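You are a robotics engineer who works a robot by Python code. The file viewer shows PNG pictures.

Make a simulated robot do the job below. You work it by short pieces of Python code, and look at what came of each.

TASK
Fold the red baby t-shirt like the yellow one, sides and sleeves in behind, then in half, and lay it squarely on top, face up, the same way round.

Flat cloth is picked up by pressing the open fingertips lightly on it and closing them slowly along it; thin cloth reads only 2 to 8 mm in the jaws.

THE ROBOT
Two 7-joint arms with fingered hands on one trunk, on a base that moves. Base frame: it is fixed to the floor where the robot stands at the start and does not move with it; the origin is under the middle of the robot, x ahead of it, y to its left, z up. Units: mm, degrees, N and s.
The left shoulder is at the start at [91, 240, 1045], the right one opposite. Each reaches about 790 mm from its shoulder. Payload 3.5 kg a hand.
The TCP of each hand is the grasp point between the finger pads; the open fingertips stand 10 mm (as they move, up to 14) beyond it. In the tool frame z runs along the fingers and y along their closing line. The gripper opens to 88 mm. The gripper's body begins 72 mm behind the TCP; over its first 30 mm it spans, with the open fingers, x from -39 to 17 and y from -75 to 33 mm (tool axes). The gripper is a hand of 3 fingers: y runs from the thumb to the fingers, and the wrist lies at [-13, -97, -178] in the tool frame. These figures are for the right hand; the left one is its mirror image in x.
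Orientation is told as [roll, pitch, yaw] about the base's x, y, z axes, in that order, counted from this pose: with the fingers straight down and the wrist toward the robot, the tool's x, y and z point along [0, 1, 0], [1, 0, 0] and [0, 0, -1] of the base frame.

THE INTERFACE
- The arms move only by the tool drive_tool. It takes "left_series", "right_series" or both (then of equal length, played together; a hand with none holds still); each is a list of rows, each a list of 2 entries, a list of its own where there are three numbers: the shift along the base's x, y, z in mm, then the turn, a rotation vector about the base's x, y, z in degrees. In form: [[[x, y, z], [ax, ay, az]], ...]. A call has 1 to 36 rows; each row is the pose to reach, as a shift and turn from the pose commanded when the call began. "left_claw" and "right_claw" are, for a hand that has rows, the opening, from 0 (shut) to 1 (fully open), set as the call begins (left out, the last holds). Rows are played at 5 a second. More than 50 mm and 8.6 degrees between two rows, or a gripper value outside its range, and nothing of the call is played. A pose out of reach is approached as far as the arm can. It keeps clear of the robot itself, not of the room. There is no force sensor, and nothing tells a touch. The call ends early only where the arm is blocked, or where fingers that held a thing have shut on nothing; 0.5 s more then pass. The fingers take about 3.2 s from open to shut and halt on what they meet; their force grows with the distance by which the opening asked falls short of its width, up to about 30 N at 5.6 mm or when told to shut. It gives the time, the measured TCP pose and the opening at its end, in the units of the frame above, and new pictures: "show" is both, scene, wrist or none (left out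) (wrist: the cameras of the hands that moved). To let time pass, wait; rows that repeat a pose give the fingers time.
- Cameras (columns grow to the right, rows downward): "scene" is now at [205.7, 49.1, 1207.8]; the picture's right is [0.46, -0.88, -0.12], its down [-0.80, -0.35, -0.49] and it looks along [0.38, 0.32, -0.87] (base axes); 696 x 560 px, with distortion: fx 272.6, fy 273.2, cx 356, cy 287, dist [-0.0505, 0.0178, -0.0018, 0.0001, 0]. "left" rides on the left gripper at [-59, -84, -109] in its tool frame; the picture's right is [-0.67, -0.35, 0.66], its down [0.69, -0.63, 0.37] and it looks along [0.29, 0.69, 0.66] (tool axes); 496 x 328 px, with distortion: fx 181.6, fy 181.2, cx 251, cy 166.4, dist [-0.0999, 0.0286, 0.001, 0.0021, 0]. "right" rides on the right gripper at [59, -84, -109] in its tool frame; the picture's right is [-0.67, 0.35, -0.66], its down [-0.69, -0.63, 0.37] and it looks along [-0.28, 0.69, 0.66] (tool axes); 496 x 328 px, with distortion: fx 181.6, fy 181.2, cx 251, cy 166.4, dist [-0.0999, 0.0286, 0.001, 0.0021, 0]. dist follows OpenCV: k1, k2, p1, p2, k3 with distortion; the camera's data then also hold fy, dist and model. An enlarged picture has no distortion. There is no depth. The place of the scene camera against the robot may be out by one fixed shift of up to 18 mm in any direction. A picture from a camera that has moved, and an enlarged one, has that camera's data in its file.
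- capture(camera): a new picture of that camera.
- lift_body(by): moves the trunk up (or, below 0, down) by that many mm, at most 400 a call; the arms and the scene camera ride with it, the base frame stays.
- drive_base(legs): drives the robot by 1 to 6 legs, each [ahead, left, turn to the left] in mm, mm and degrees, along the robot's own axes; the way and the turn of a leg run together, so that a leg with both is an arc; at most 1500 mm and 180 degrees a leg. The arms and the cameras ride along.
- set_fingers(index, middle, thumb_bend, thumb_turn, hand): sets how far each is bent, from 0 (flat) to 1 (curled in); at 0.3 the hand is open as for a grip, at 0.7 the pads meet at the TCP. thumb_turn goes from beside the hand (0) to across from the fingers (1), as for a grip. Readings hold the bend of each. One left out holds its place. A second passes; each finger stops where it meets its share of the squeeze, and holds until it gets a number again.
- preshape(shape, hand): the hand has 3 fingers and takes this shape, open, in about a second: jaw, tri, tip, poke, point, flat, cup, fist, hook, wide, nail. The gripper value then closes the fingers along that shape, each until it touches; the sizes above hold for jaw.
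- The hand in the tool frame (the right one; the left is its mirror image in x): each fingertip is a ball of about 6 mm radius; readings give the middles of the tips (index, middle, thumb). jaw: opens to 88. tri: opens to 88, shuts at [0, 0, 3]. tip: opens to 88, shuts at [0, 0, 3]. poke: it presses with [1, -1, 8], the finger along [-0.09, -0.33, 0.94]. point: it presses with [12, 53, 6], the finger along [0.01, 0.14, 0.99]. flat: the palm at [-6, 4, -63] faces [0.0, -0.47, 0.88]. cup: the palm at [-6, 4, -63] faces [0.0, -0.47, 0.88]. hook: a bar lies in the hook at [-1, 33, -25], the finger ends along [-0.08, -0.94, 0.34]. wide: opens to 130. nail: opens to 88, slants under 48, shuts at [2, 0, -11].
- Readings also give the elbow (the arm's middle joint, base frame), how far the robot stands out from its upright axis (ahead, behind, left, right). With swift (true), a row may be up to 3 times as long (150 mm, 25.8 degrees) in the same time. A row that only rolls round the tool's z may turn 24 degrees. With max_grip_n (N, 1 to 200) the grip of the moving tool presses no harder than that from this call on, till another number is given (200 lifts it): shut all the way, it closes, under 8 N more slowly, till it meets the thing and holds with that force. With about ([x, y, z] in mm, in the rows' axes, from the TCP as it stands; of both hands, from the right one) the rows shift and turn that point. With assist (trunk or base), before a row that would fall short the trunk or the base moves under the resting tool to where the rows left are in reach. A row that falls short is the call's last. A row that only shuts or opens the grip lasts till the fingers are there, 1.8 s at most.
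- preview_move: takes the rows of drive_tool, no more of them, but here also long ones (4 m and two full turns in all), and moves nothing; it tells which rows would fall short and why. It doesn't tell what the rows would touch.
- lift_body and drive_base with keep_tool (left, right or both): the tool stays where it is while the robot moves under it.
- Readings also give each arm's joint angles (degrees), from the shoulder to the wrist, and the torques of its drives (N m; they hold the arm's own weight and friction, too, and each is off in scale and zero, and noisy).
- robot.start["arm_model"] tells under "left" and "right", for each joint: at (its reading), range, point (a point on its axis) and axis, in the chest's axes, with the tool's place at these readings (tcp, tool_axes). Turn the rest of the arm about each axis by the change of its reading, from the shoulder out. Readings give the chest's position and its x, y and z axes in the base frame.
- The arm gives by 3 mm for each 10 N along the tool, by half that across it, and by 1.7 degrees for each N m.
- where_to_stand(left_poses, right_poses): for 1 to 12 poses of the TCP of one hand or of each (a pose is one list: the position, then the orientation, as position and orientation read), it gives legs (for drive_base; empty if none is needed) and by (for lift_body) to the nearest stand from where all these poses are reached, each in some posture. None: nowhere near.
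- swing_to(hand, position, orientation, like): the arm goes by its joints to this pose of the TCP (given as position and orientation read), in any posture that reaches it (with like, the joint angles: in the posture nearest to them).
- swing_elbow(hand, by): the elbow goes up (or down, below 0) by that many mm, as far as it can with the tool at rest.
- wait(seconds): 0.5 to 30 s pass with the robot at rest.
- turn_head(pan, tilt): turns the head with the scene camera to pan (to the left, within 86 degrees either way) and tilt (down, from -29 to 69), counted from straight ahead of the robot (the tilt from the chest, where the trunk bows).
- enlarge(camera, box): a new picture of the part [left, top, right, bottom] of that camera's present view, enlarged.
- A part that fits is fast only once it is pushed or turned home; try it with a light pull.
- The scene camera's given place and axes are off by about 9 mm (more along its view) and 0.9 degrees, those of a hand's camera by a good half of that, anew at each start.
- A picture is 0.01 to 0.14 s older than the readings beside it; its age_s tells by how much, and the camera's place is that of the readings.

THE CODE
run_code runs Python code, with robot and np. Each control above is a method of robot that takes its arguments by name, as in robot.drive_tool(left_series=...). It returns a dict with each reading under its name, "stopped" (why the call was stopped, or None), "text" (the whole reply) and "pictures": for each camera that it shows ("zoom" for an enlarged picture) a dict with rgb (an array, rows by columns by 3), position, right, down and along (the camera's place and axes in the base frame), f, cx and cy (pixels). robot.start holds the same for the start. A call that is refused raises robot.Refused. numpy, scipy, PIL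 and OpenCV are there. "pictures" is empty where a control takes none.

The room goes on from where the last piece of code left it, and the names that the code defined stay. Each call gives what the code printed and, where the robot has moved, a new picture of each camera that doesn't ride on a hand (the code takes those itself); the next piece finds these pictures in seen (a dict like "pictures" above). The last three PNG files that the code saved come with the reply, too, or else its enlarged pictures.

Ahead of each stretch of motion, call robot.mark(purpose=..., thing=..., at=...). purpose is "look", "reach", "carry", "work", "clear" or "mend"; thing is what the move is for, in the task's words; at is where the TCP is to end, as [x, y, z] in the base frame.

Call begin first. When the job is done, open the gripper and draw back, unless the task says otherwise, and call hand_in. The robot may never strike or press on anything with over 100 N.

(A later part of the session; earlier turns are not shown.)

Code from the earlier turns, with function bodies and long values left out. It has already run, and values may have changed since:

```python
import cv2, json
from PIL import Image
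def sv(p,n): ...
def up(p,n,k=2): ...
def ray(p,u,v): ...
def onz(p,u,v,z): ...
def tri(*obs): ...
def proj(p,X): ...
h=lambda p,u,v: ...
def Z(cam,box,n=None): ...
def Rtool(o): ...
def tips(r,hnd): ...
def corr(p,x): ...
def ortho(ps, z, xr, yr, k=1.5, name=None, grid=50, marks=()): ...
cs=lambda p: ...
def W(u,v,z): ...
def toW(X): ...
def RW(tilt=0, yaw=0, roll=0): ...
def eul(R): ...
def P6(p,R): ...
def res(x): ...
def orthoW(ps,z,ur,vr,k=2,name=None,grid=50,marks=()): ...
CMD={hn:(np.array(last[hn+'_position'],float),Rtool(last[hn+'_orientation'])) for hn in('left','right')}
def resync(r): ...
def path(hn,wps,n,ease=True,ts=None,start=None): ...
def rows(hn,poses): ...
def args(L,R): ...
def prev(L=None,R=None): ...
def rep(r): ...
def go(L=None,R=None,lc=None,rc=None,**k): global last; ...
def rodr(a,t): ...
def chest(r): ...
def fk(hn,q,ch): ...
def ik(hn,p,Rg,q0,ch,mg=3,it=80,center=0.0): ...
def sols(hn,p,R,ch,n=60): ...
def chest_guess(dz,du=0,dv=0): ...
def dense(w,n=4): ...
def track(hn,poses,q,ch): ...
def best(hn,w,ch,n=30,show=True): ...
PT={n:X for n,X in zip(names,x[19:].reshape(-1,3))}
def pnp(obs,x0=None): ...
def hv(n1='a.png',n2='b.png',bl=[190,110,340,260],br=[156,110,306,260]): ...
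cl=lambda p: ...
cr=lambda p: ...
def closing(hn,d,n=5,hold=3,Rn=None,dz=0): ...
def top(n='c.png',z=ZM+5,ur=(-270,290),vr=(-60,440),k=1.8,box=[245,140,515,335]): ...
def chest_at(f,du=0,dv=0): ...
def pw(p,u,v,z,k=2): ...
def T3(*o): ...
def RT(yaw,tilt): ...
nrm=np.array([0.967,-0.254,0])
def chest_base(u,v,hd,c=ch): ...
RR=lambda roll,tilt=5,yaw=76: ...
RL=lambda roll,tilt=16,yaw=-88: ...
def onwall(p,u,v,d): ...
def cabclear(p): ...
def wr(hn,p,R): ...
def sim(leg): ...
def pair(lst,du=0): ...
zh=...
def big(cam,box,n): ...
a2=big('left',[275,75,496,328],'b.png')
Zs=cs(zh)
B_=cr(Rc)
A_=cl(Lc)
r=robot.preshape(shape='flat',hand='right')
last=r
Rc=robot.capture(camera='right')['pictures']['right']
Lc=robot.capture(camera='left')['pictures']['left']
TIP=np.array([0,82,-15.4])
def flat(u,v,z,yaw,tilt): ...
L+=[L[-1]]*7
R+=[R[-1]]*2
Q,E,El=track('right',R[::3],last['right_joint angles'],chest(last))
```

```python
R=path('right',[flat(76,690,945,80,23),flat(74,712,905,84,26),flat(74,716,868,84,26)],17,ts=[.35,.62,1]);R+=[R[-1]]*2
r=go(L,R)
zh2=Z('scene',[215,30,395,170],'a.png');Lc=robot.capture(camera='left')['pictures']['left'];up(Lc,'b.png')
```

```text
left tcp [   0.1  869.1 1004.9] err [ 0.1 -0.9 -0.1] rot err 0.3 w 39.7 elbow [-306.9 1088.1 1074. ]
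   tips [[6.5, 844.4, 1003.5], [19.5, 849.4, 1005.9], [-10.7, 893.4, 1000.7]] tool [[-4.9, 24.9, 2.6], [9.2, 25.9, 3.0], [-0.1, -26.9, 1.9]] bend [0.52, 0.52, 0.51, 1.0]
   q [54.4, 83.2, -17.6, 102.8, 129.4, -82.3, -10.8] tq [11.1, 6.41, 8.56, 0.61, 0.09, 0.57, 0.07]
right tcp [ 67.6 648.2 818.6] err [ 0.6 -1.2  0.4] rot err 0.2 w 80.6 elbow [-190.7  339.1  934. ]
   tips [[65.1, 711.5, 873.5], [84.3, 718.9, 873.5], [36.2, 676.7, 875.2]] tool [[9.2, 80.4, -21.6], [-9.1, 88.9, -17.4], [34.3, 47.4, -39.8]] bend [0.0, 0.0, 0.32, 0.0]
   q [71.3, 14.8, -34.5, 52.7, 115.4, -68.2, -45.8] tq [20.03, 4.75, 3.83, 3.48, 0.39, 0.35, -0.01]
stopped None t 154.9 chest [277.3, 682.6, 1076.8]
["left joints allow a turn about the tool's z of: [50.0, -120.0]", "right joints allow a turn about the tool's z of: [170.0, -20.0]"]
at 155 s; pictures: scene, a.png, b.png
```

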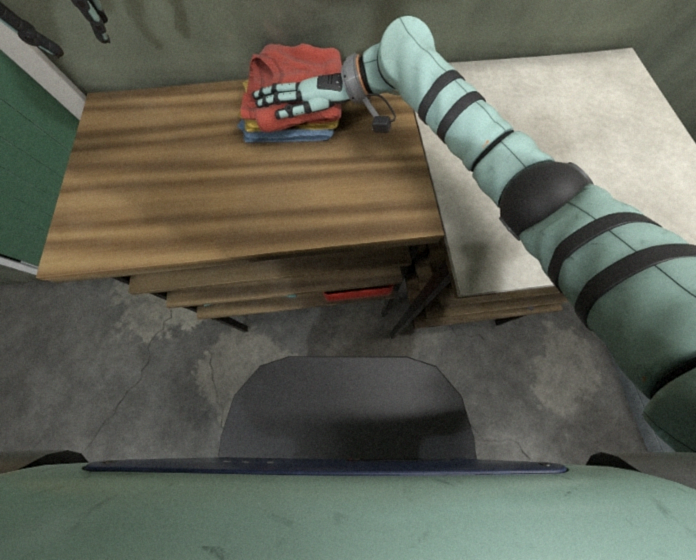

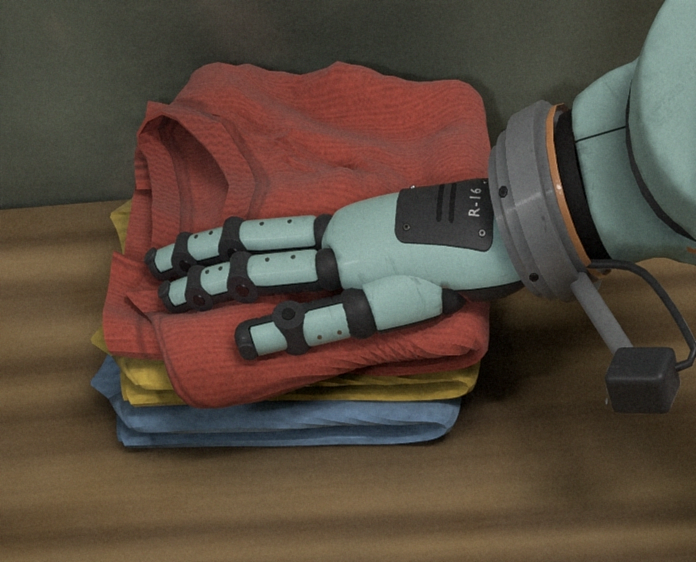

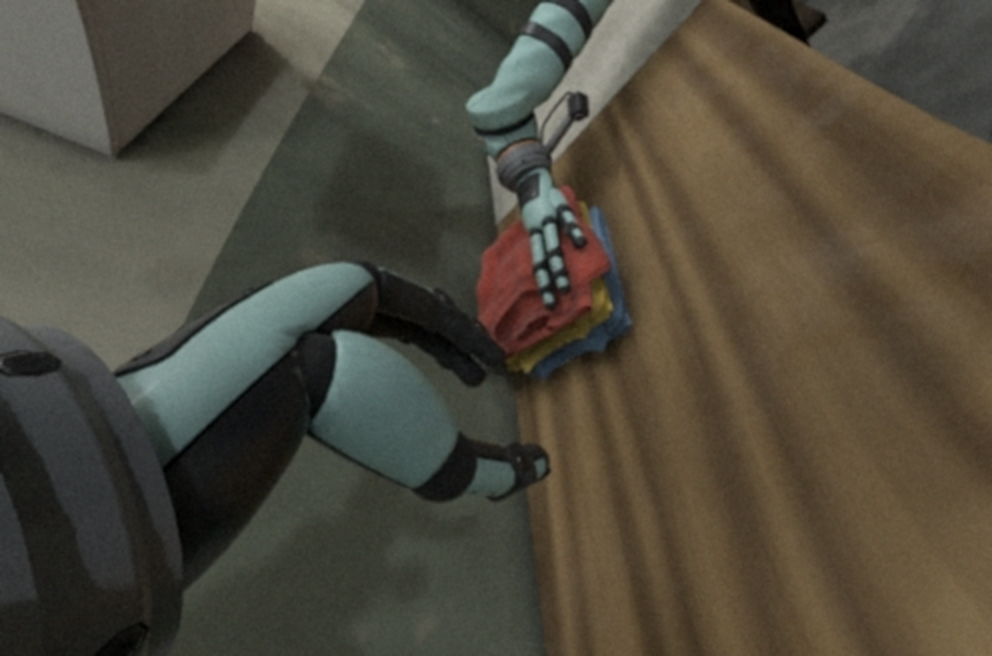

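```python
TIP=np.array([0,84.6,-19.5])
cur=toW(CMD['right'][0]+CMD['right'][1]@TIP);print(cur)
robot.mark(purpose='mend',thing='tuck in the near shoulder of the red t-shirt',at=[float(a) for a in flat(0,700,868,22,20)[0]])
R=path('right',[flat(cur[0]+2,cur[1]+10,cur[2]+3,84,26),flat(cur[0],cur[1]+13,915,80,24),flat(25,712,920,48,21),flat(-12,696,900,24,19)],22,ts=[.2,.42,.72,1],ease=False)
Q,E,El=track('right',R[::3],last['right_joint angles'],chest(last));print(El[-1],Q[-1])
p=prev(None,R)
if 'every row is in reach' in p['text']:
    r=go(None,R)
    zh2=Z('scene',[215,30,375,160],'a.png');a2=big('left',[215,75,335,200],'b.png');b2=big('right',[150,60,380,260],'c.png')
```

```text
[ 74.1 716.5 872.8]
[-255.5  347.1  850. ] [  54.     9.4  -50.4  115.1   33.3 -106.8   80.5]
every row is in reach
right fingertips at the last pose, as now bent (base frame): [[774.0, 636.0, 900.0], [785.0, 619.0, 899.0], [735.0, 658.0, 908.0]]
left tcp [  -0.1  869.3 1005.7] err [-0.1 -0.7  0.7] rot err 0.3 w 39.7 elbow [-306.5 1087.1 1074. ]
   tips [[6.3, 844.7, 1004.3], [19.3, 849.7, 1006.8], [-10.9, 893.7, 1001.5]] tool [[-4.9, 24.9, 2.6], [9.2, 25.9, 3.0], [-0.1, -26.9, 1.9]] bend [0.52, 0.52, 0.51, 1.0]
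   q [54.5, 83.1, -17.7, 102.7, 129.4, -82.4, -10.8] tq [11.06, 5.82, 8.05, -0.33, 0.13, 0.52, 0.1]
right tcp [-51.7 658.5 868.2] err [27.6 -7.5 14.2] rot err 12.5 w 80.6 elbow [-219.7  294.2  897. ]
   tips [[-2.5, 706.2, 916.4], [15.9, 697.1, 915.4], [-47.7, 703.8, 920.9]] tool [[9.2, 80.4, -21.6], [-9.1, 88.9, -17.4], [34.1, 46.5, -39.0]] bend [0.0, 0.0, 0.7, 0.0]
   q [62.2, 21.8, -51.1, 114.5, 42.7, -87.7, 70.4] tq [14.92, 2.27, 5.63, 2.69, -0.31, 0.3, -0.1]
stopped stopped in row 21 (right hand): the arm was blocked; the commanded pose is now the measured one t 160.1 chest [276.6, 683.0, 1077.0]
["right joints allow a turn about the tool's z of: [60.0, -280.0]", 'stopped in row 21 (right hand): the arm was blocked; the commanded pose is now the measured one']
at 160 s; pictures: scene, a.png, b.png, c.png
```

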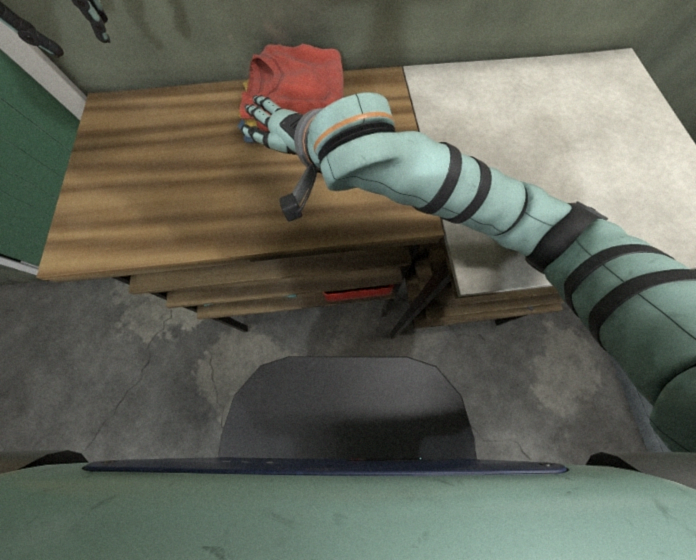

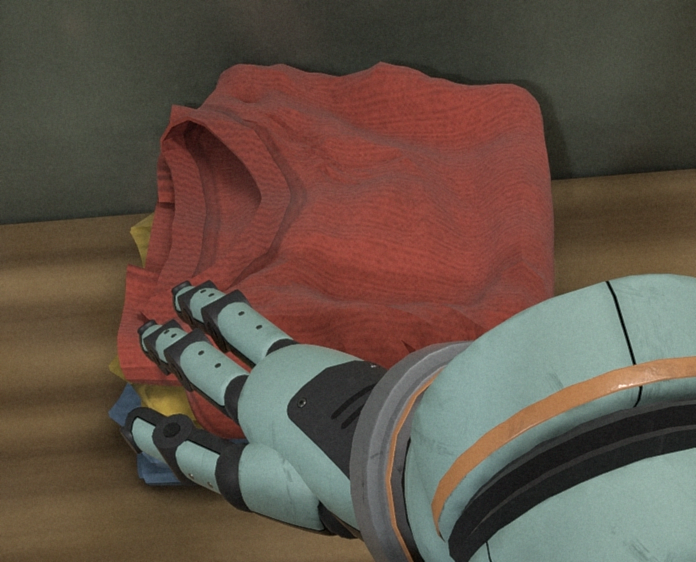

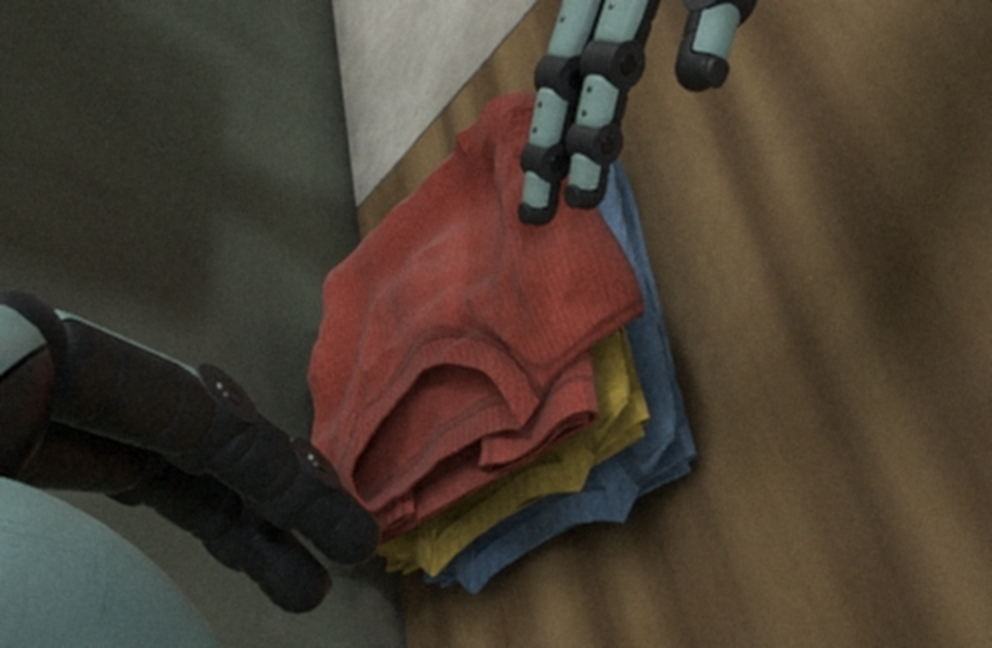

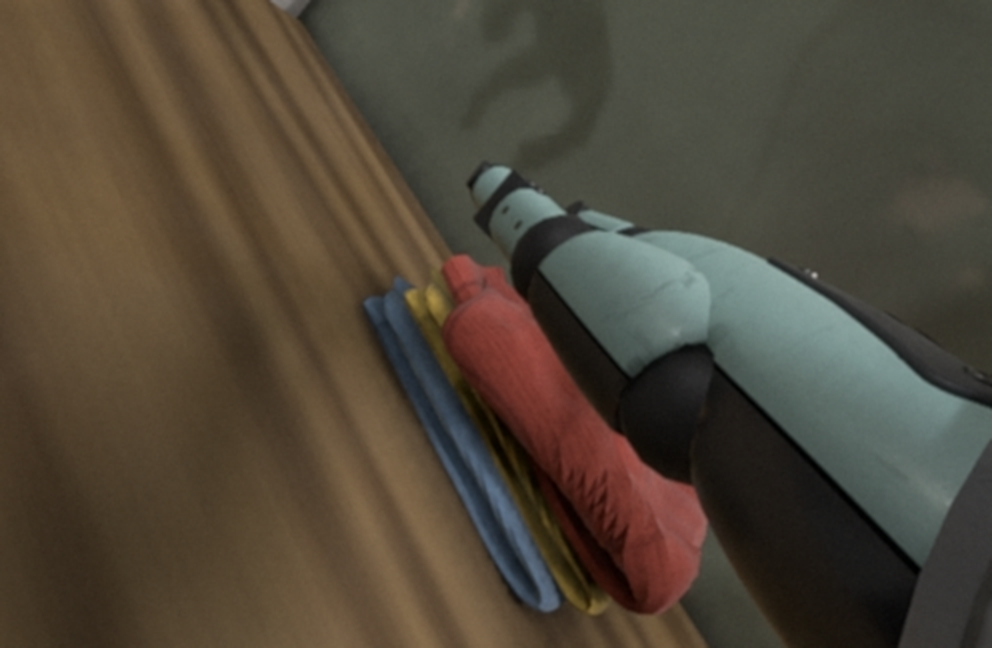

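```python
resync(last)
sc=robot.capture(camera='scene')['pictures']['scene']
zt=Z('scene',[380,30,680,320],'a.png')
for n in('mFL','mFR','mNL'):print(n,proj(cs(zt),PT[n]))
A_=cl(a2);B_=cr(b2);Zs=cs(zh2)
print('bulge corner',T3(h(A_,641,310),h(B_,443,335)))
print('hem near',T3(h(A_,598,412),h(B_,445,263),(Zs,120,368)))
print('yellow hem near',T3(h(A_,650,417),h(B_,406,292)))
print('blue',T3(h(A_,693,470),h(B_,363,302)))
print('collar near',T3(h(A_,528,426),(Zs,140,303)))
print('fold peak',T3(h(A_,458,140),h(B_,695,487)))
Image.fromarray(cv2.resize(Z('right',[170,110,330,270])['rgb'],(992,648),interpolation=cv2.INTER_CUBIC)).save('b.png')
```

```text
mFL [[100.3  74.4]]
mFR [[540.4  38.4]]
mNL [[206.8 509.5]]
bulge corner (array([ 24.4, 708.3, 859.1]), [1.1, 1.1])
hem near (array([ 44.7, 745.3, 870. ]), [0.9, 2.4, 2.8])
yellow hem near (array([ 38.3, 741.7, 847.3]), [0.5, 0.5])
blue (array([ 41.1, 754.1, 823. ]), [0.4, 0.4])
collar near (array([ 69.6, 739.2, 878.4]), [1.0, 1.0])
fold peak (array([ 63.6, 608. , 901.7]), [0.7, 0.7])
at 160 s; pictures: a.png, b.png
```

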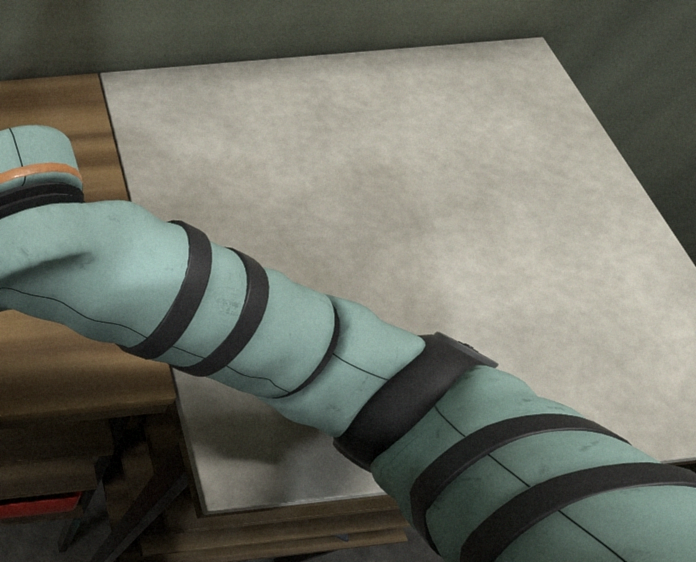

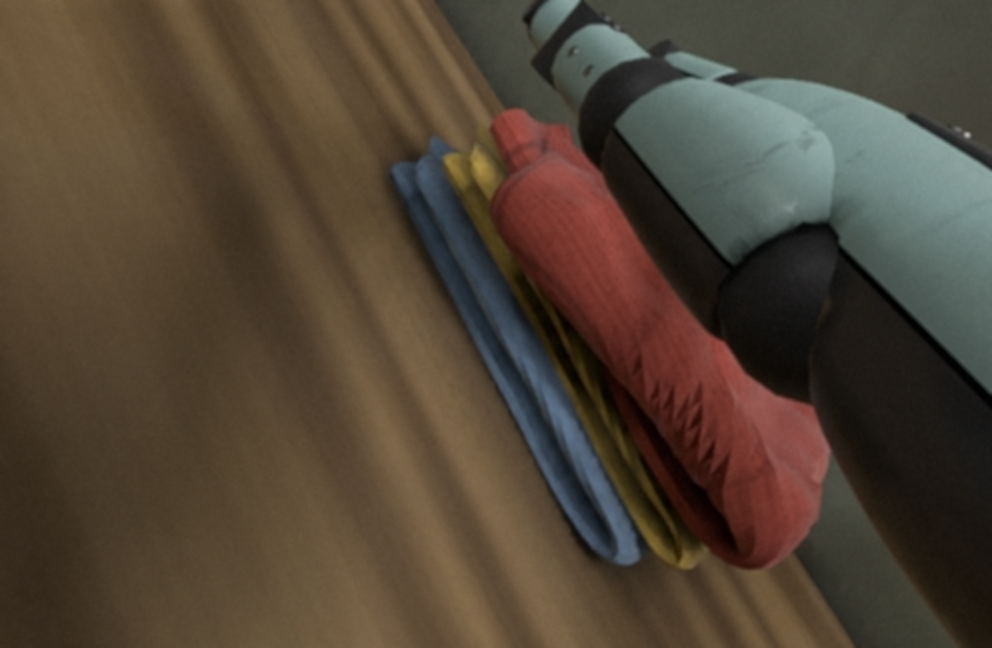

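```python
robot.mark(purpose='mend',thing='tuck in the near shoulder of the red t-shirt',at=[float(a) for a in flat(2,698,861,30,15)[0]])
r=robot.swing_elbow(hand='right',by=120);last=r;resync(r);rep(r)
R=path('right',[flat(-4,696,890,31,16),flat(2,698,861,30,15)],8)
Q,E,El=track('right',R,last['right_joint angles'],chest(last));print(El[-1],Q[-1])
p=prev(None,R)
if 'every row is in reach' in p['text'] and El[:,2].min()>935:
    r=go(None,R)
    zh2=Z('scene',[215,30,375,160],'a.png');a2=big('left',[215,75,335,200],'b.png');b2=big('right',[150,40,380,240],'c.png')
```

```text
left tcp [  -0.2  869.  1005.4] err [0. 0. 0.] rot err 0.0 w 39.7 elbow [-306.5 1087.1 1074. ]
   tips [[6.2, 844.3, 1004.0], [19.2, 849.3, 1006.5], [-11.0, 893.3, 1001.2]] tool [[-4.9, 24.9, 2.6], [9.2, 25.9, 3.0], [-0.1, -26.9, 1.9]] bend [0.52, 0.52, 0.51, 1.0]
   q [54.4, 83.0, -17.7, 102.7, 129.2, -82.3, -10.8] tq [12.19, 5.63, 7.66, -0.03, 0.2, 0.4, 0.13]
right tcp [-51.7 658.4 868.3] err [0. 0. 0.] rot err 0.0 w 80.6 elbow [-169.1  270.4 1020. ]
   tips [[-2.5, 706.1, 916.6], [15.9, 697.0, 915.6], [-47.8, 703.7, 921.1]] tool [[9.2, 80.4, -21.6], [-9.1, 88.9, -17.4], [34.1, 46.5, -39.0]] bend [0.0, 0.0, 0.7, 0.0]
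   q [85.8, 34.4, -75.8, 115.1, 43.1, -75.0, 95.1] tq [16.52, 4.79, 7.16, 1.75, -0.47, 0.12, -0.1]
stopped None t 161.3 chest [276.2, 682.9, 1077.8]
[-183.4  291.6  960.4] [ 76.1  26.9 -72.1 110.9  43.8 -86.1  95.8]
every row is in reach
right fingertips at the last pose, as now bent (base frame): [[788.0, 634.0, 861.0], [800.0, 618.0, 859.0], [747.0, 652.0, 870.0]]
left tcp [   0.1  869.1 1005.4] err [0.3 0.1 0. ] rot err 0.0 w 39.7 elbow [-306.5 1087.1 1074. ]
   tips [[6.5, 844.4, 1004.0], [19.5, 849.4, 1006.5], [-10.7, 893.4, 1001.2]] tool [[-4.9, 24.9, 2.6], [9.2, 25.9, 3.0], [-0.1, -26.9, 1.9]] bend [0.52, 0.52, 0.51, 1.0]
   q [54.5, 83.1, -17.7, 102.7, 129.4, -82.4, -10.8] tq [11.47, 6.33, 8.12, -0.01, 0.16, 0.48, 0.1]
right tcp [-64.5 659.6 820. ] err [-0.1 -0.  -0.3] rot err 0.1 w 80.6 elbow [-171.2  291.8  994. ]
   tips [[-6.5, 703.6, 861.5], [10.7, 692.4, 859.7], [-51.2, 706.6, 869.6]] tool [[9.2, 80.4, -21.6], [-9.1, 88.9, -17.4], [34.1, 46.5, -39.0]] bend [0.0, 0.0, 0.7, 0.0]
   q [83.0, 29.0, -78.6, 112.0, 45.0, -84.1, 102.7] tq [16.62, 4.58, 7.09, 2.03, -0.48, 0.1, -0.11]
stopped None t 163.4 chest [276.8, 682.8, 1077.0]
["right joints allow a turn about the tool's z of: [70.0, -60.0]"]
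at 164 s; pictures: scene, a.png, b.png, c.png
```

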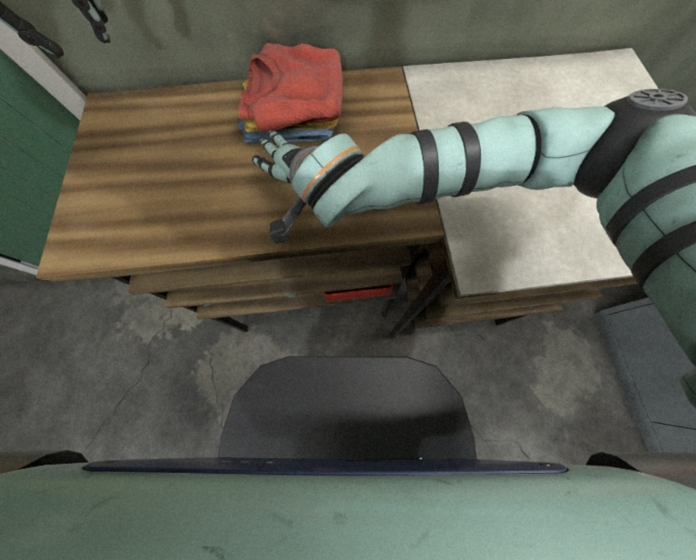

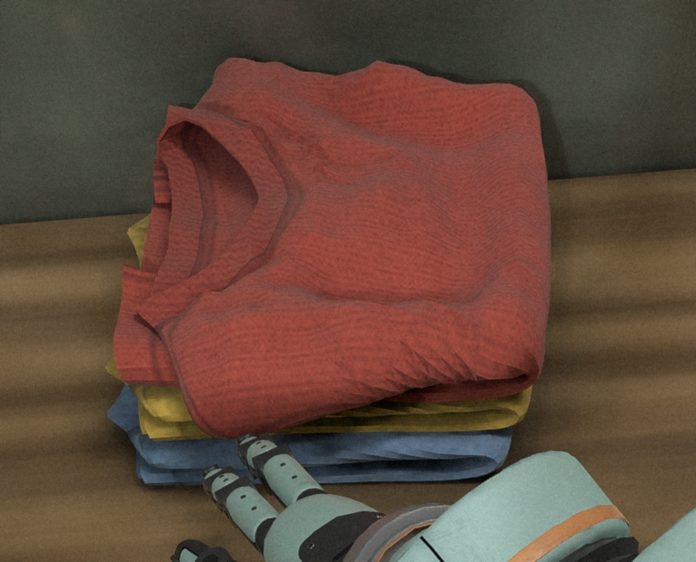

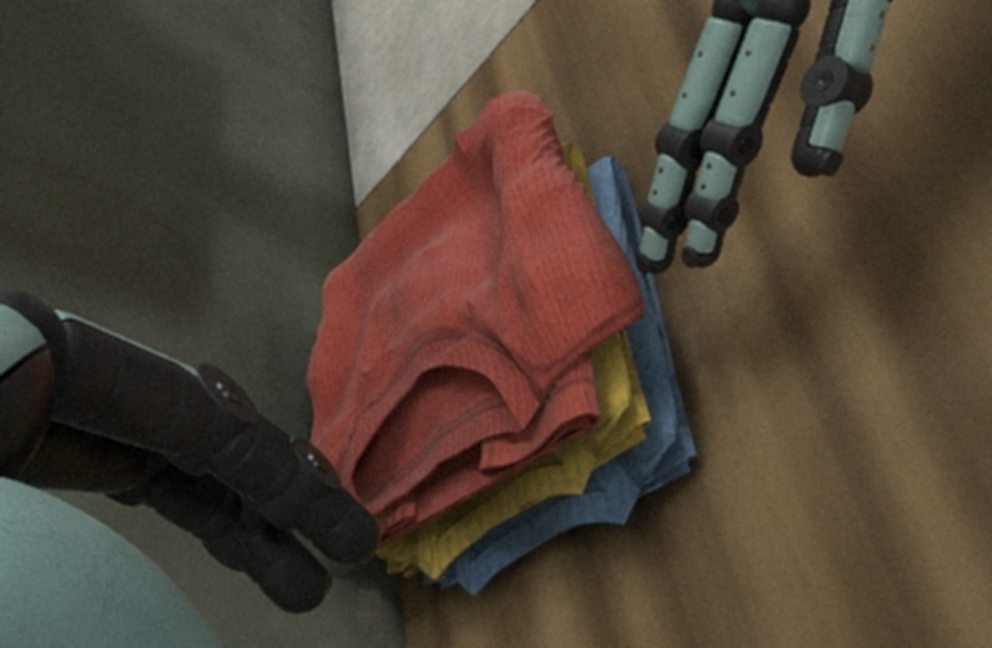

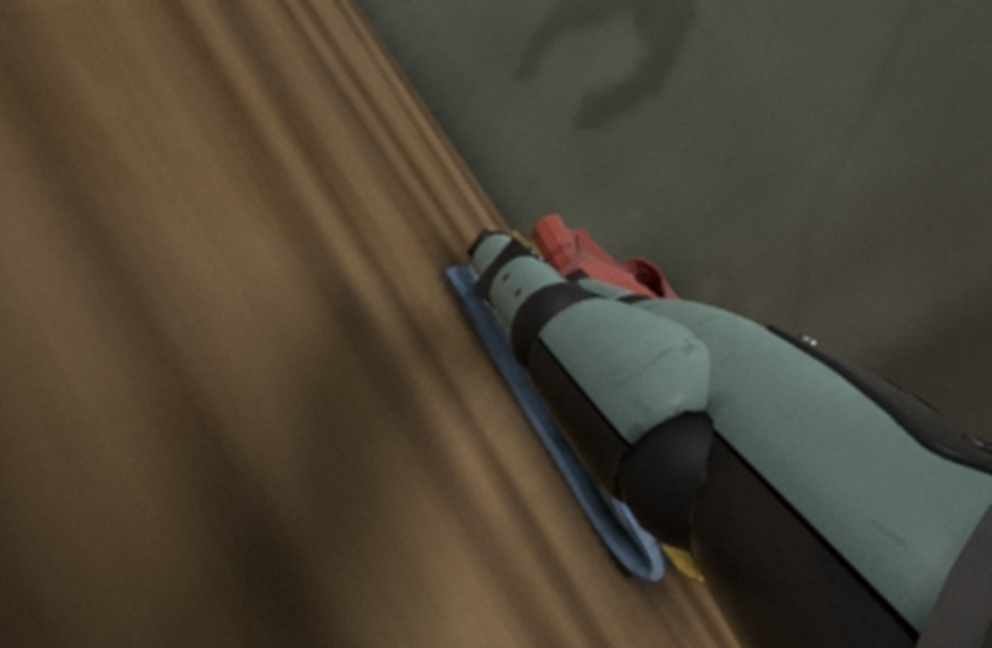

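```python
R=path('right',[flat(15,701,863,29,15),flat(33,704,871,28,17),flat(53,707,875,27,19)],12)
Q,E,El=track('right',R,last['right_joint angles'],chest(last));print(El[:,2].min())
p=prev(None,R)
if 'every row is in reach' in p['text'] and El[:,2].min()>935:
    r=go(None,R)
    zh2=Z('scene',[215,30,375,160],'a.png');a2=big('left',[215,75,335,200],'b.png')
```

```text
952.787057059722
every row is in reach
right fingertips at the last pose, as now bent (base frame): [[840.0, 627.0, 875.0], [851.0, 610.0, 874.0], [799.0, 646.0, 881.0]]
left tcp [   0.1  869.1 1005.4] err [0.3 0.1 0. ] rot err 0.0 w 39.7 elbow [-306.5 1087.1 1074. ]
   tips [[6.5, 844.4, 1004.0], [19.5, 849.4, 1006.5], [-10.7, 893.4, 1001.2]] tool [[-4.9, 24.9, 2.6], [9.2, 25.9, 3.0], [-0.1, -26.9, 1.9]] bend [0.52, 0.52, 0.51, 1.0]
   q [54.5, 83.1, -17.7, 102.7, 129.3, -82.3, -10.8] tq [10.92, 5.63, 8.01, -0.19, 0.13, 0.52, 0.06]
right tcp [-12.9 674.1 829.3] err [-0.3  0.6  0.3] rot err 0.3 w 80.6 elbow [-166.7  309.3  999. ]
   tips [[44.3, 714.0, 875.7], [61.0, 702.0, 874.6], [-0.6, 718.9, 881.1]] tool [[9.2, 80.4, -21.6], [-9.1, 88.9, -17.4], [34.1, 46.5, -39.0]] bend [0.0, 0.0, 0.7, 0.0]
   q [84.7, 26.1, -77.7, 101.9, 40.8, -78.0, 100.3] tq [17.38, 3.65, 6.39, 1.83, -0.66, 0.0, -0.02]
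stopped None t 166.2 chest [276.7, 683.0, 1077.5]
["right joints allow a turn about the tool's z of: [80.0, -80.0]"]
at 167 s; pictures: scene, a.png, b.png
```

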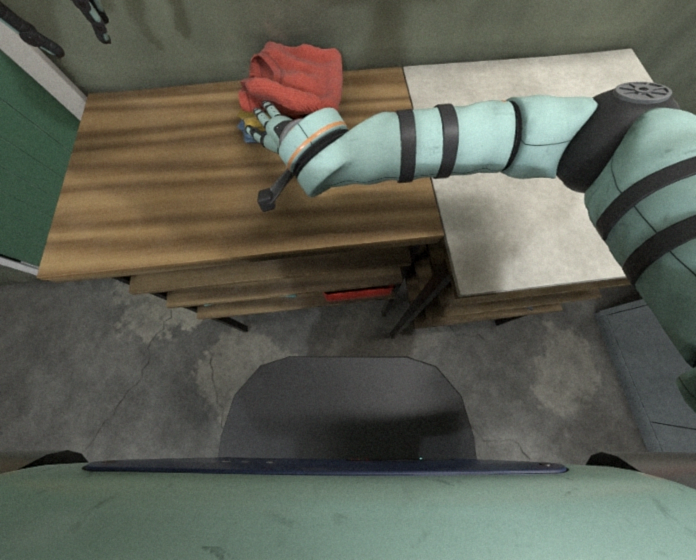

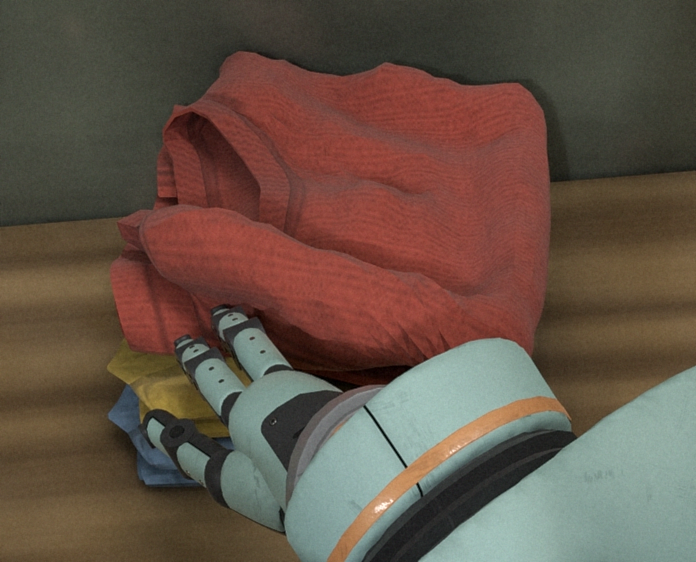

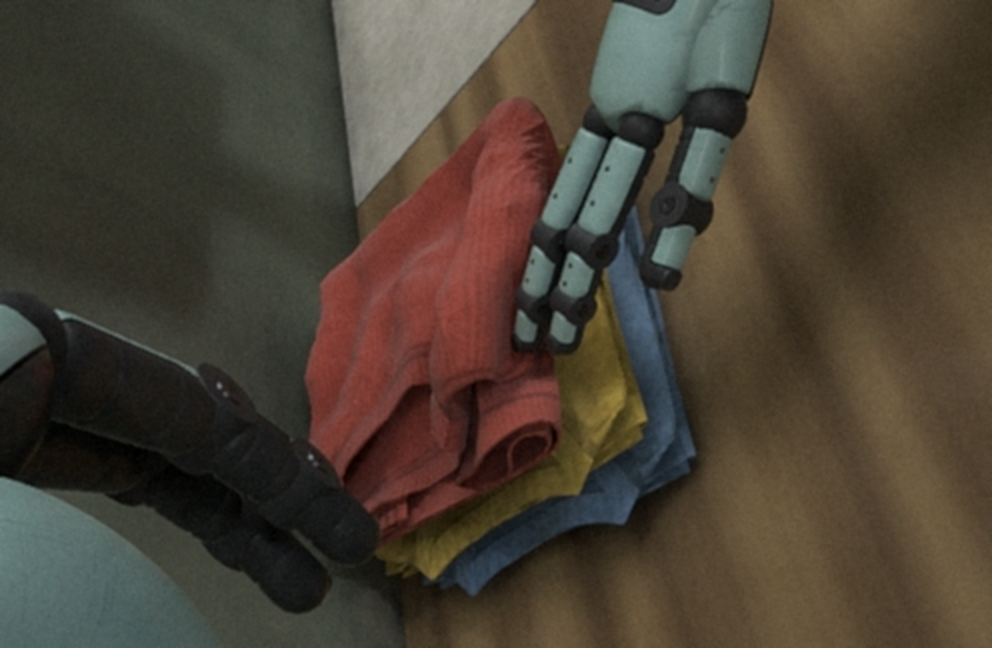

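```python
R=path('right',[flat(30,703,874,28,18),flat(0,698,885,30,17)],8)
r=go(None,R)
zh2=Z('scene',[215,30,375,160],'a.png');a2=big('left',[215,75,335,200],'b.png');b2=big('right',[150,40,380,240],'c.png')
```

```text
left tcp [   0.   868.9 1005.4] err [ 0.2 -0.   0. ] rot err 0.0 w 39.7 elbow [-306.5 1087.1 1074. ]
   tips [[6.5, 844.3, 1004.0], [19.5, 849.3, 1006.5], [-10.8, 893.3, 1001.2]] tool [[-4.9, 24.9, 2.6], [9.2, 25.9, 3.0], [-0.1, -26.9, 1.9]] bend [0.52, 0.52, 0.51, 1.0]
   q [54.5, 83.1, -17.7, 102.7, 129.3, -82.4, -10.8] tq [11.72, 5.62, 7.77, 0.0, 0.17, 0.46, 0.08]
right tcp [-64.7 660.2 841.6] err [ 0.5 -0.2 -0. ] rot err 0.2 w 80.6 elbow [-169.3  289.3 1001. ]
   tips [[-8.3, 703.4, 886.0], [9.0, 692.2, 884.5], [-53.3, 706.3, 892.5]] tool [[9.2, 80.4, -21.6], [-9.1, 88.9, -17.4], [34.1, 46.5, -39.0]] bend [0.0, 0.0, 0.7, 0.0]
   q [84.0, 29.8, -77.2, 114.4, 45.2, -86.1, 103.8] tq [15.9, 4.42, 6.69, 1.7, -0.52, 0.11, -0.11]
stopped None t 172.0 chest [276.7, 682.8, 1077.2]
["right joints allow a turn about the tool's z of: [60.0, -60.0]"]
at 172 s; pictures: scene, a.png, b.png, c.png
```

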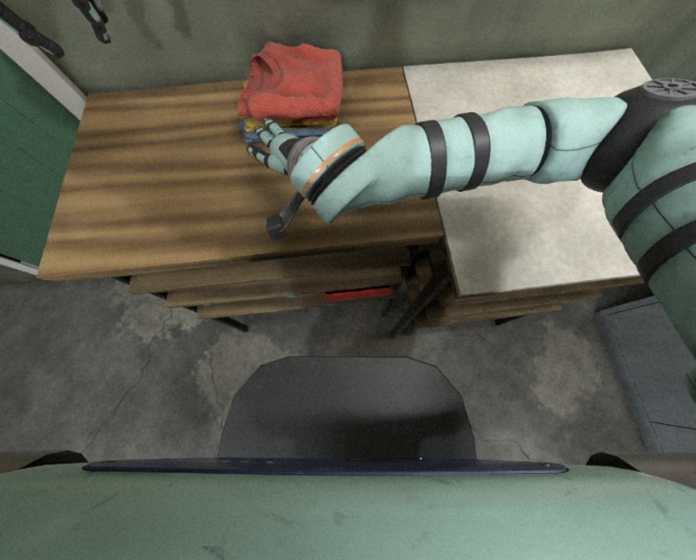

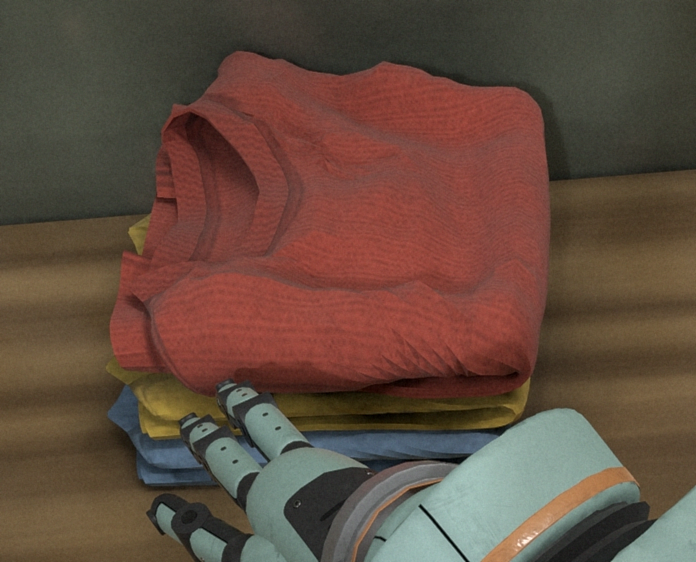

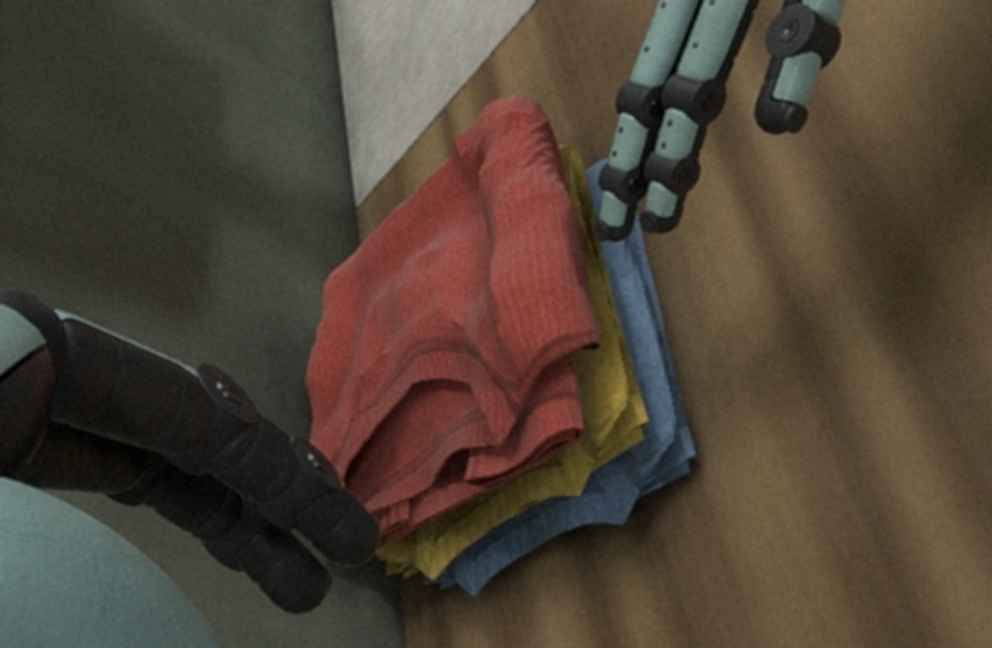

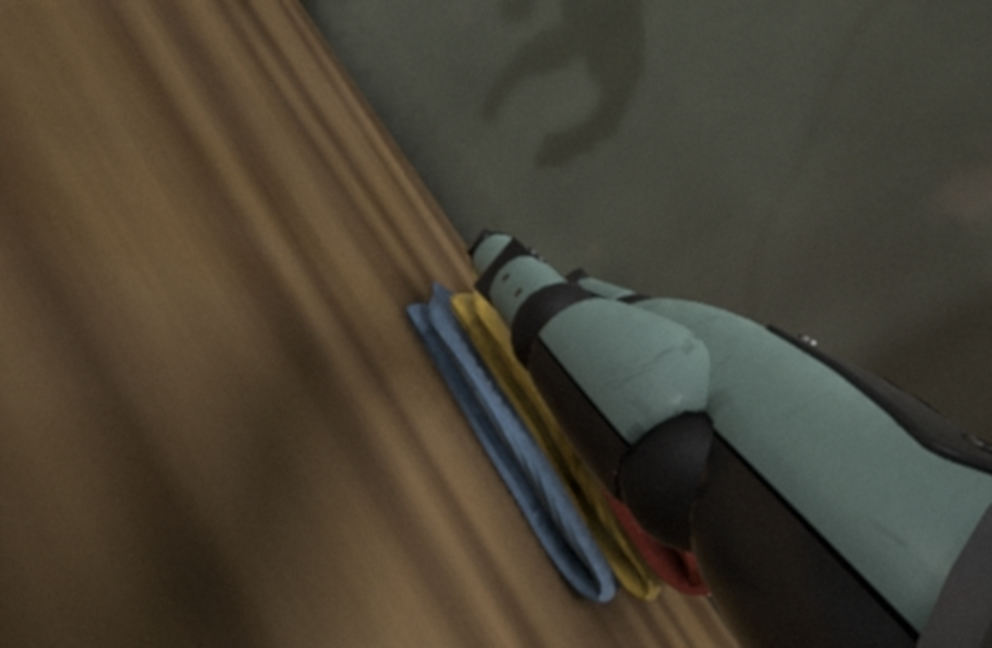

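```python
robot.mark(purpose='work',thing='pat the folded red t-shirt flat',at=[float(a) for a in flat(186,628,860,14,26)[0]])
R=path('right',[flat(25,690,925,28,20),flat(130,645,932,18,24),flat(184,628,902,14,26),flat(186,628,860,14,26)],24,ts=[.2,.5,.74,1]);R+=[R[-1]]*2
def low(q): return min((q[0]+q[1]@np.array(c))[2] for c in([17,-75,-72],[-39,-75,-72],[17,-75,-102]))
print('heel z',min(low(q) for q in R),'cam',toW(R[-1][0]+R[-1][1]@[59,-84,-109]),'tip to wall',828-(R[-1][0]+R[-1][1]@[-9,95,-15])@nrm)
Q,E,El=track('right',R,last['right_joint angles'],chest(last));print('elbow min',El[:,2].min(),El[-1])
p=prev(None,R)
if 'every row is in reach' in p['text'] and El[:,2].min()>925 and min(low(q) for q in R)>830:
    r=go(None,R)
    zh2=Z('scene',[215,30,375,160],'a.png');a2=big('left',[215,75,335,200],'b.png')
```

```text
heel z 837.2226524031695 cam [-13.4 639.1 866.5] tip to wall 29.396434848419403
elbow min 934.2701549299065 [-191.6  317.8  934.3]
every row is in reach
right fingertips at the last pose, as now bent (base frame): [[942.0, 510.0, 860.0], [949.0, 491.0, 859.0], [906.0, 538.0, 861.0]]
left tcp [  -0.1  869.1 1005.3] err [ 0.2  0.2 -0.1] rot err 0.0 w 39.7 elbow [-306.5 1087.1 1074. ]
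   tips [[6.4, 844.5, 1003.9], [19.4, 849.5, 1006.4], [-10.8, 893.5, 1001.1]] tool [[-4.9, 24.9, 2.6], [9.2, 25.9, 3.0], [-0.1, -26.9, 1.9]] bend [0.52, 0.52, 0.51, 1.0]
   q [54.5, 83.1, -17.7, 102.7, 129.3, -82.4, -10.8] tq [12.51, 5.57, 8.06, -0.17, 0.17, 0.45, 0.09]
right tcp [120.4 611.3 806.2] err [-0.1 -0.4  0.8] rot err 0.2 w 0.0 elbow [-171.7  308.6  983. ]
   tips [[180.1, 637.0, 860.9], [192.7, 619.8, 861.0], [137.3, 650.1, 863.5]] tool [[10.6, 81.6, -20.9], [-9.1, 88.9, -17.4], [33.5, 48.3, -40.2]] bend [0.0, 0.0, 0.32, 0.0]
   q [82.0, 25.2, -75.9, 78.2, 26.3, -62.7, 99.2] tq [16.47, 4.51, 5.01, 1.58, -0.07, 0.04, -0.16]
stopped None t 177.3 chest [276.7, 682.9, 1077.0]
["right joints allow a turn about the tool's z of: [80.0, -100.0]"]
at 177 s; pictures: scene, a.png, b.png
```

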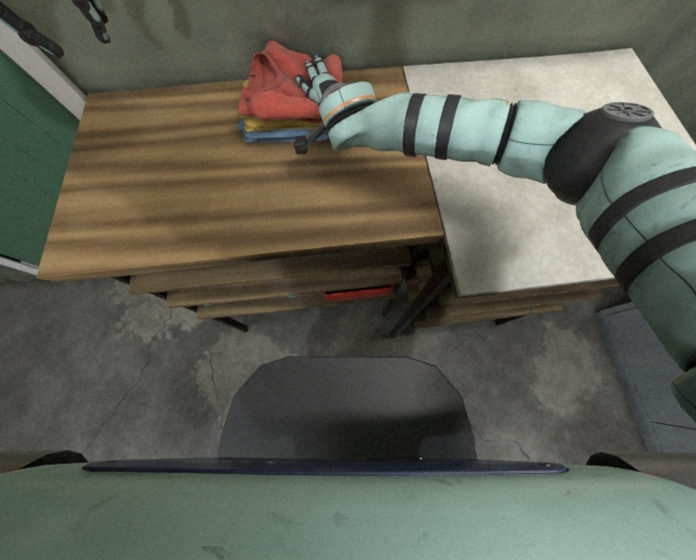

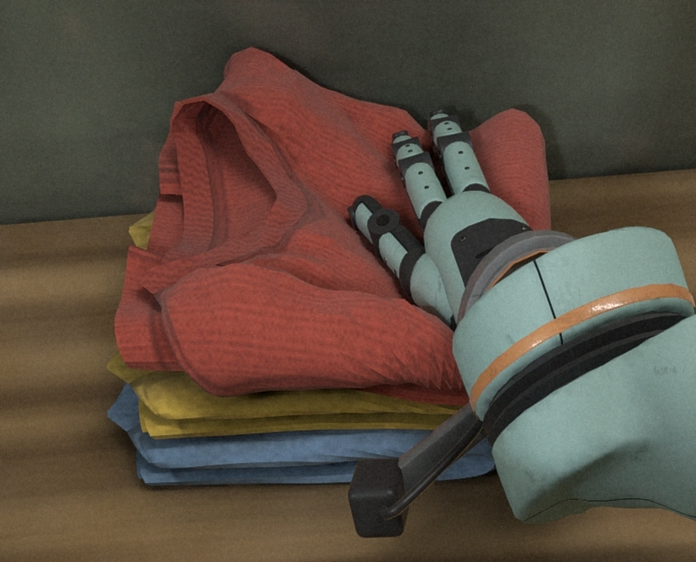

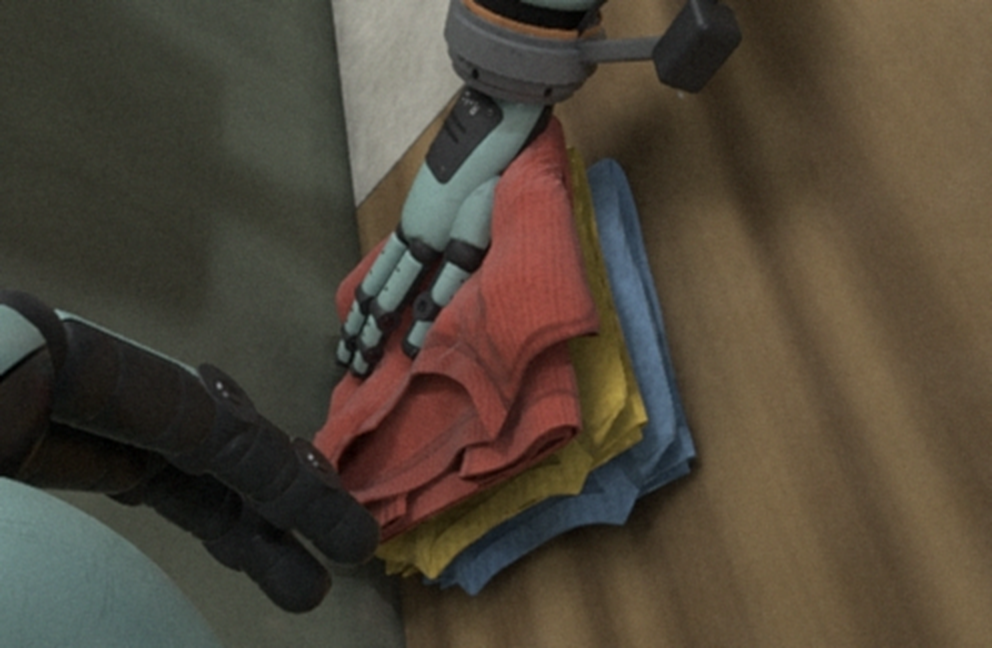

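```python
robot.mark(purpose='clear',thing='folded red t-shirt',at=[float(a) for a in flat(60,540,985,25,18)[0]])
R=path('right',[flat(185,637,874,14,26),flat(178,636,925,15,24),flat(60,540,985,25,18)],17,ts=[.22,.48,1])
Q,E,El=track('right',R,last['right_joint angles'],chest(last));print('elbow min',El[:,2].min(),El[-1])
p=prev(None,R)
if 'every row is in reach' in p['text'] and El[:,2].min()>925:
    r=go(None,R)
    zh2=Z('scene',[215,30,375,160],'a.png');a2=big('left',[215,75,335,200],'b.png');Rc=robot.capture(camera='right')['pictures']['right'];up(Rc,'c.png')
```

```text
elbow min 971.1245031799872 [-217.7  163.9 1030.7]
every row is in reach
right fingertips at the last pose, as now bent (base frame): [[792.0, 468.0, 985.0], [803.0, 450.0, 984.0], [753.0, 488.0, 993.0]]
left tcp [   0.1  868.8 1005.4] err [ 0.3 -0.2  0. ] rot err 0.0 w 39.7 elbow [-306.5 1087.1 1073. ]
   tips [[6.5, 844.1, 1004.0], [19.5, 849.1, 1006.5], [-10.7, 893.1, 1001.2]] tool [[-4.9, 24.9, 2.6], [9.2, 25.9, 3.0], [-0.1, -26.9, 1.9]] bend [0.52, 0.52, 0.51, 1.0]
   q [54.5, 83.1, -17.7, 102.6, 129.4, -82.4, -10.9] tq [12.2, 5.59, 7.84, -0.22, 0.12, 0.41, 0.11]
right tcp [ -7.5 508.6 940.2] err [-0.   0.  -0.1] rot err 0.3 w 80.6 elbow [-217.   157.6 1087. ]
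   tips [[52.3, 546.3, 983.7], [68.1, 533.4, 984.5], [8.7, 552.9, 993.5]] tool [[9.2, 80.2, -19.4], [-9.1, 88.9, -17.4], [33.5, 48.3, -40.2]] bend [0.01, 0.0, 0.7, 0.0]
   q [88.7, 60.7, -68.5, 123.9, 59.8, -72.2, 89.7] tq [15.98, 7.43, 6.88, 0.82, -0.41, 0.19, -0.09]
stopped None t 181.2 chest [276.4, 682.1, 1076.9]
["right joints allow a turn about the tool's z of: [60.0, -290.0]"]
at 181 s; pictures: scene, a.png, b.png, c.png
```

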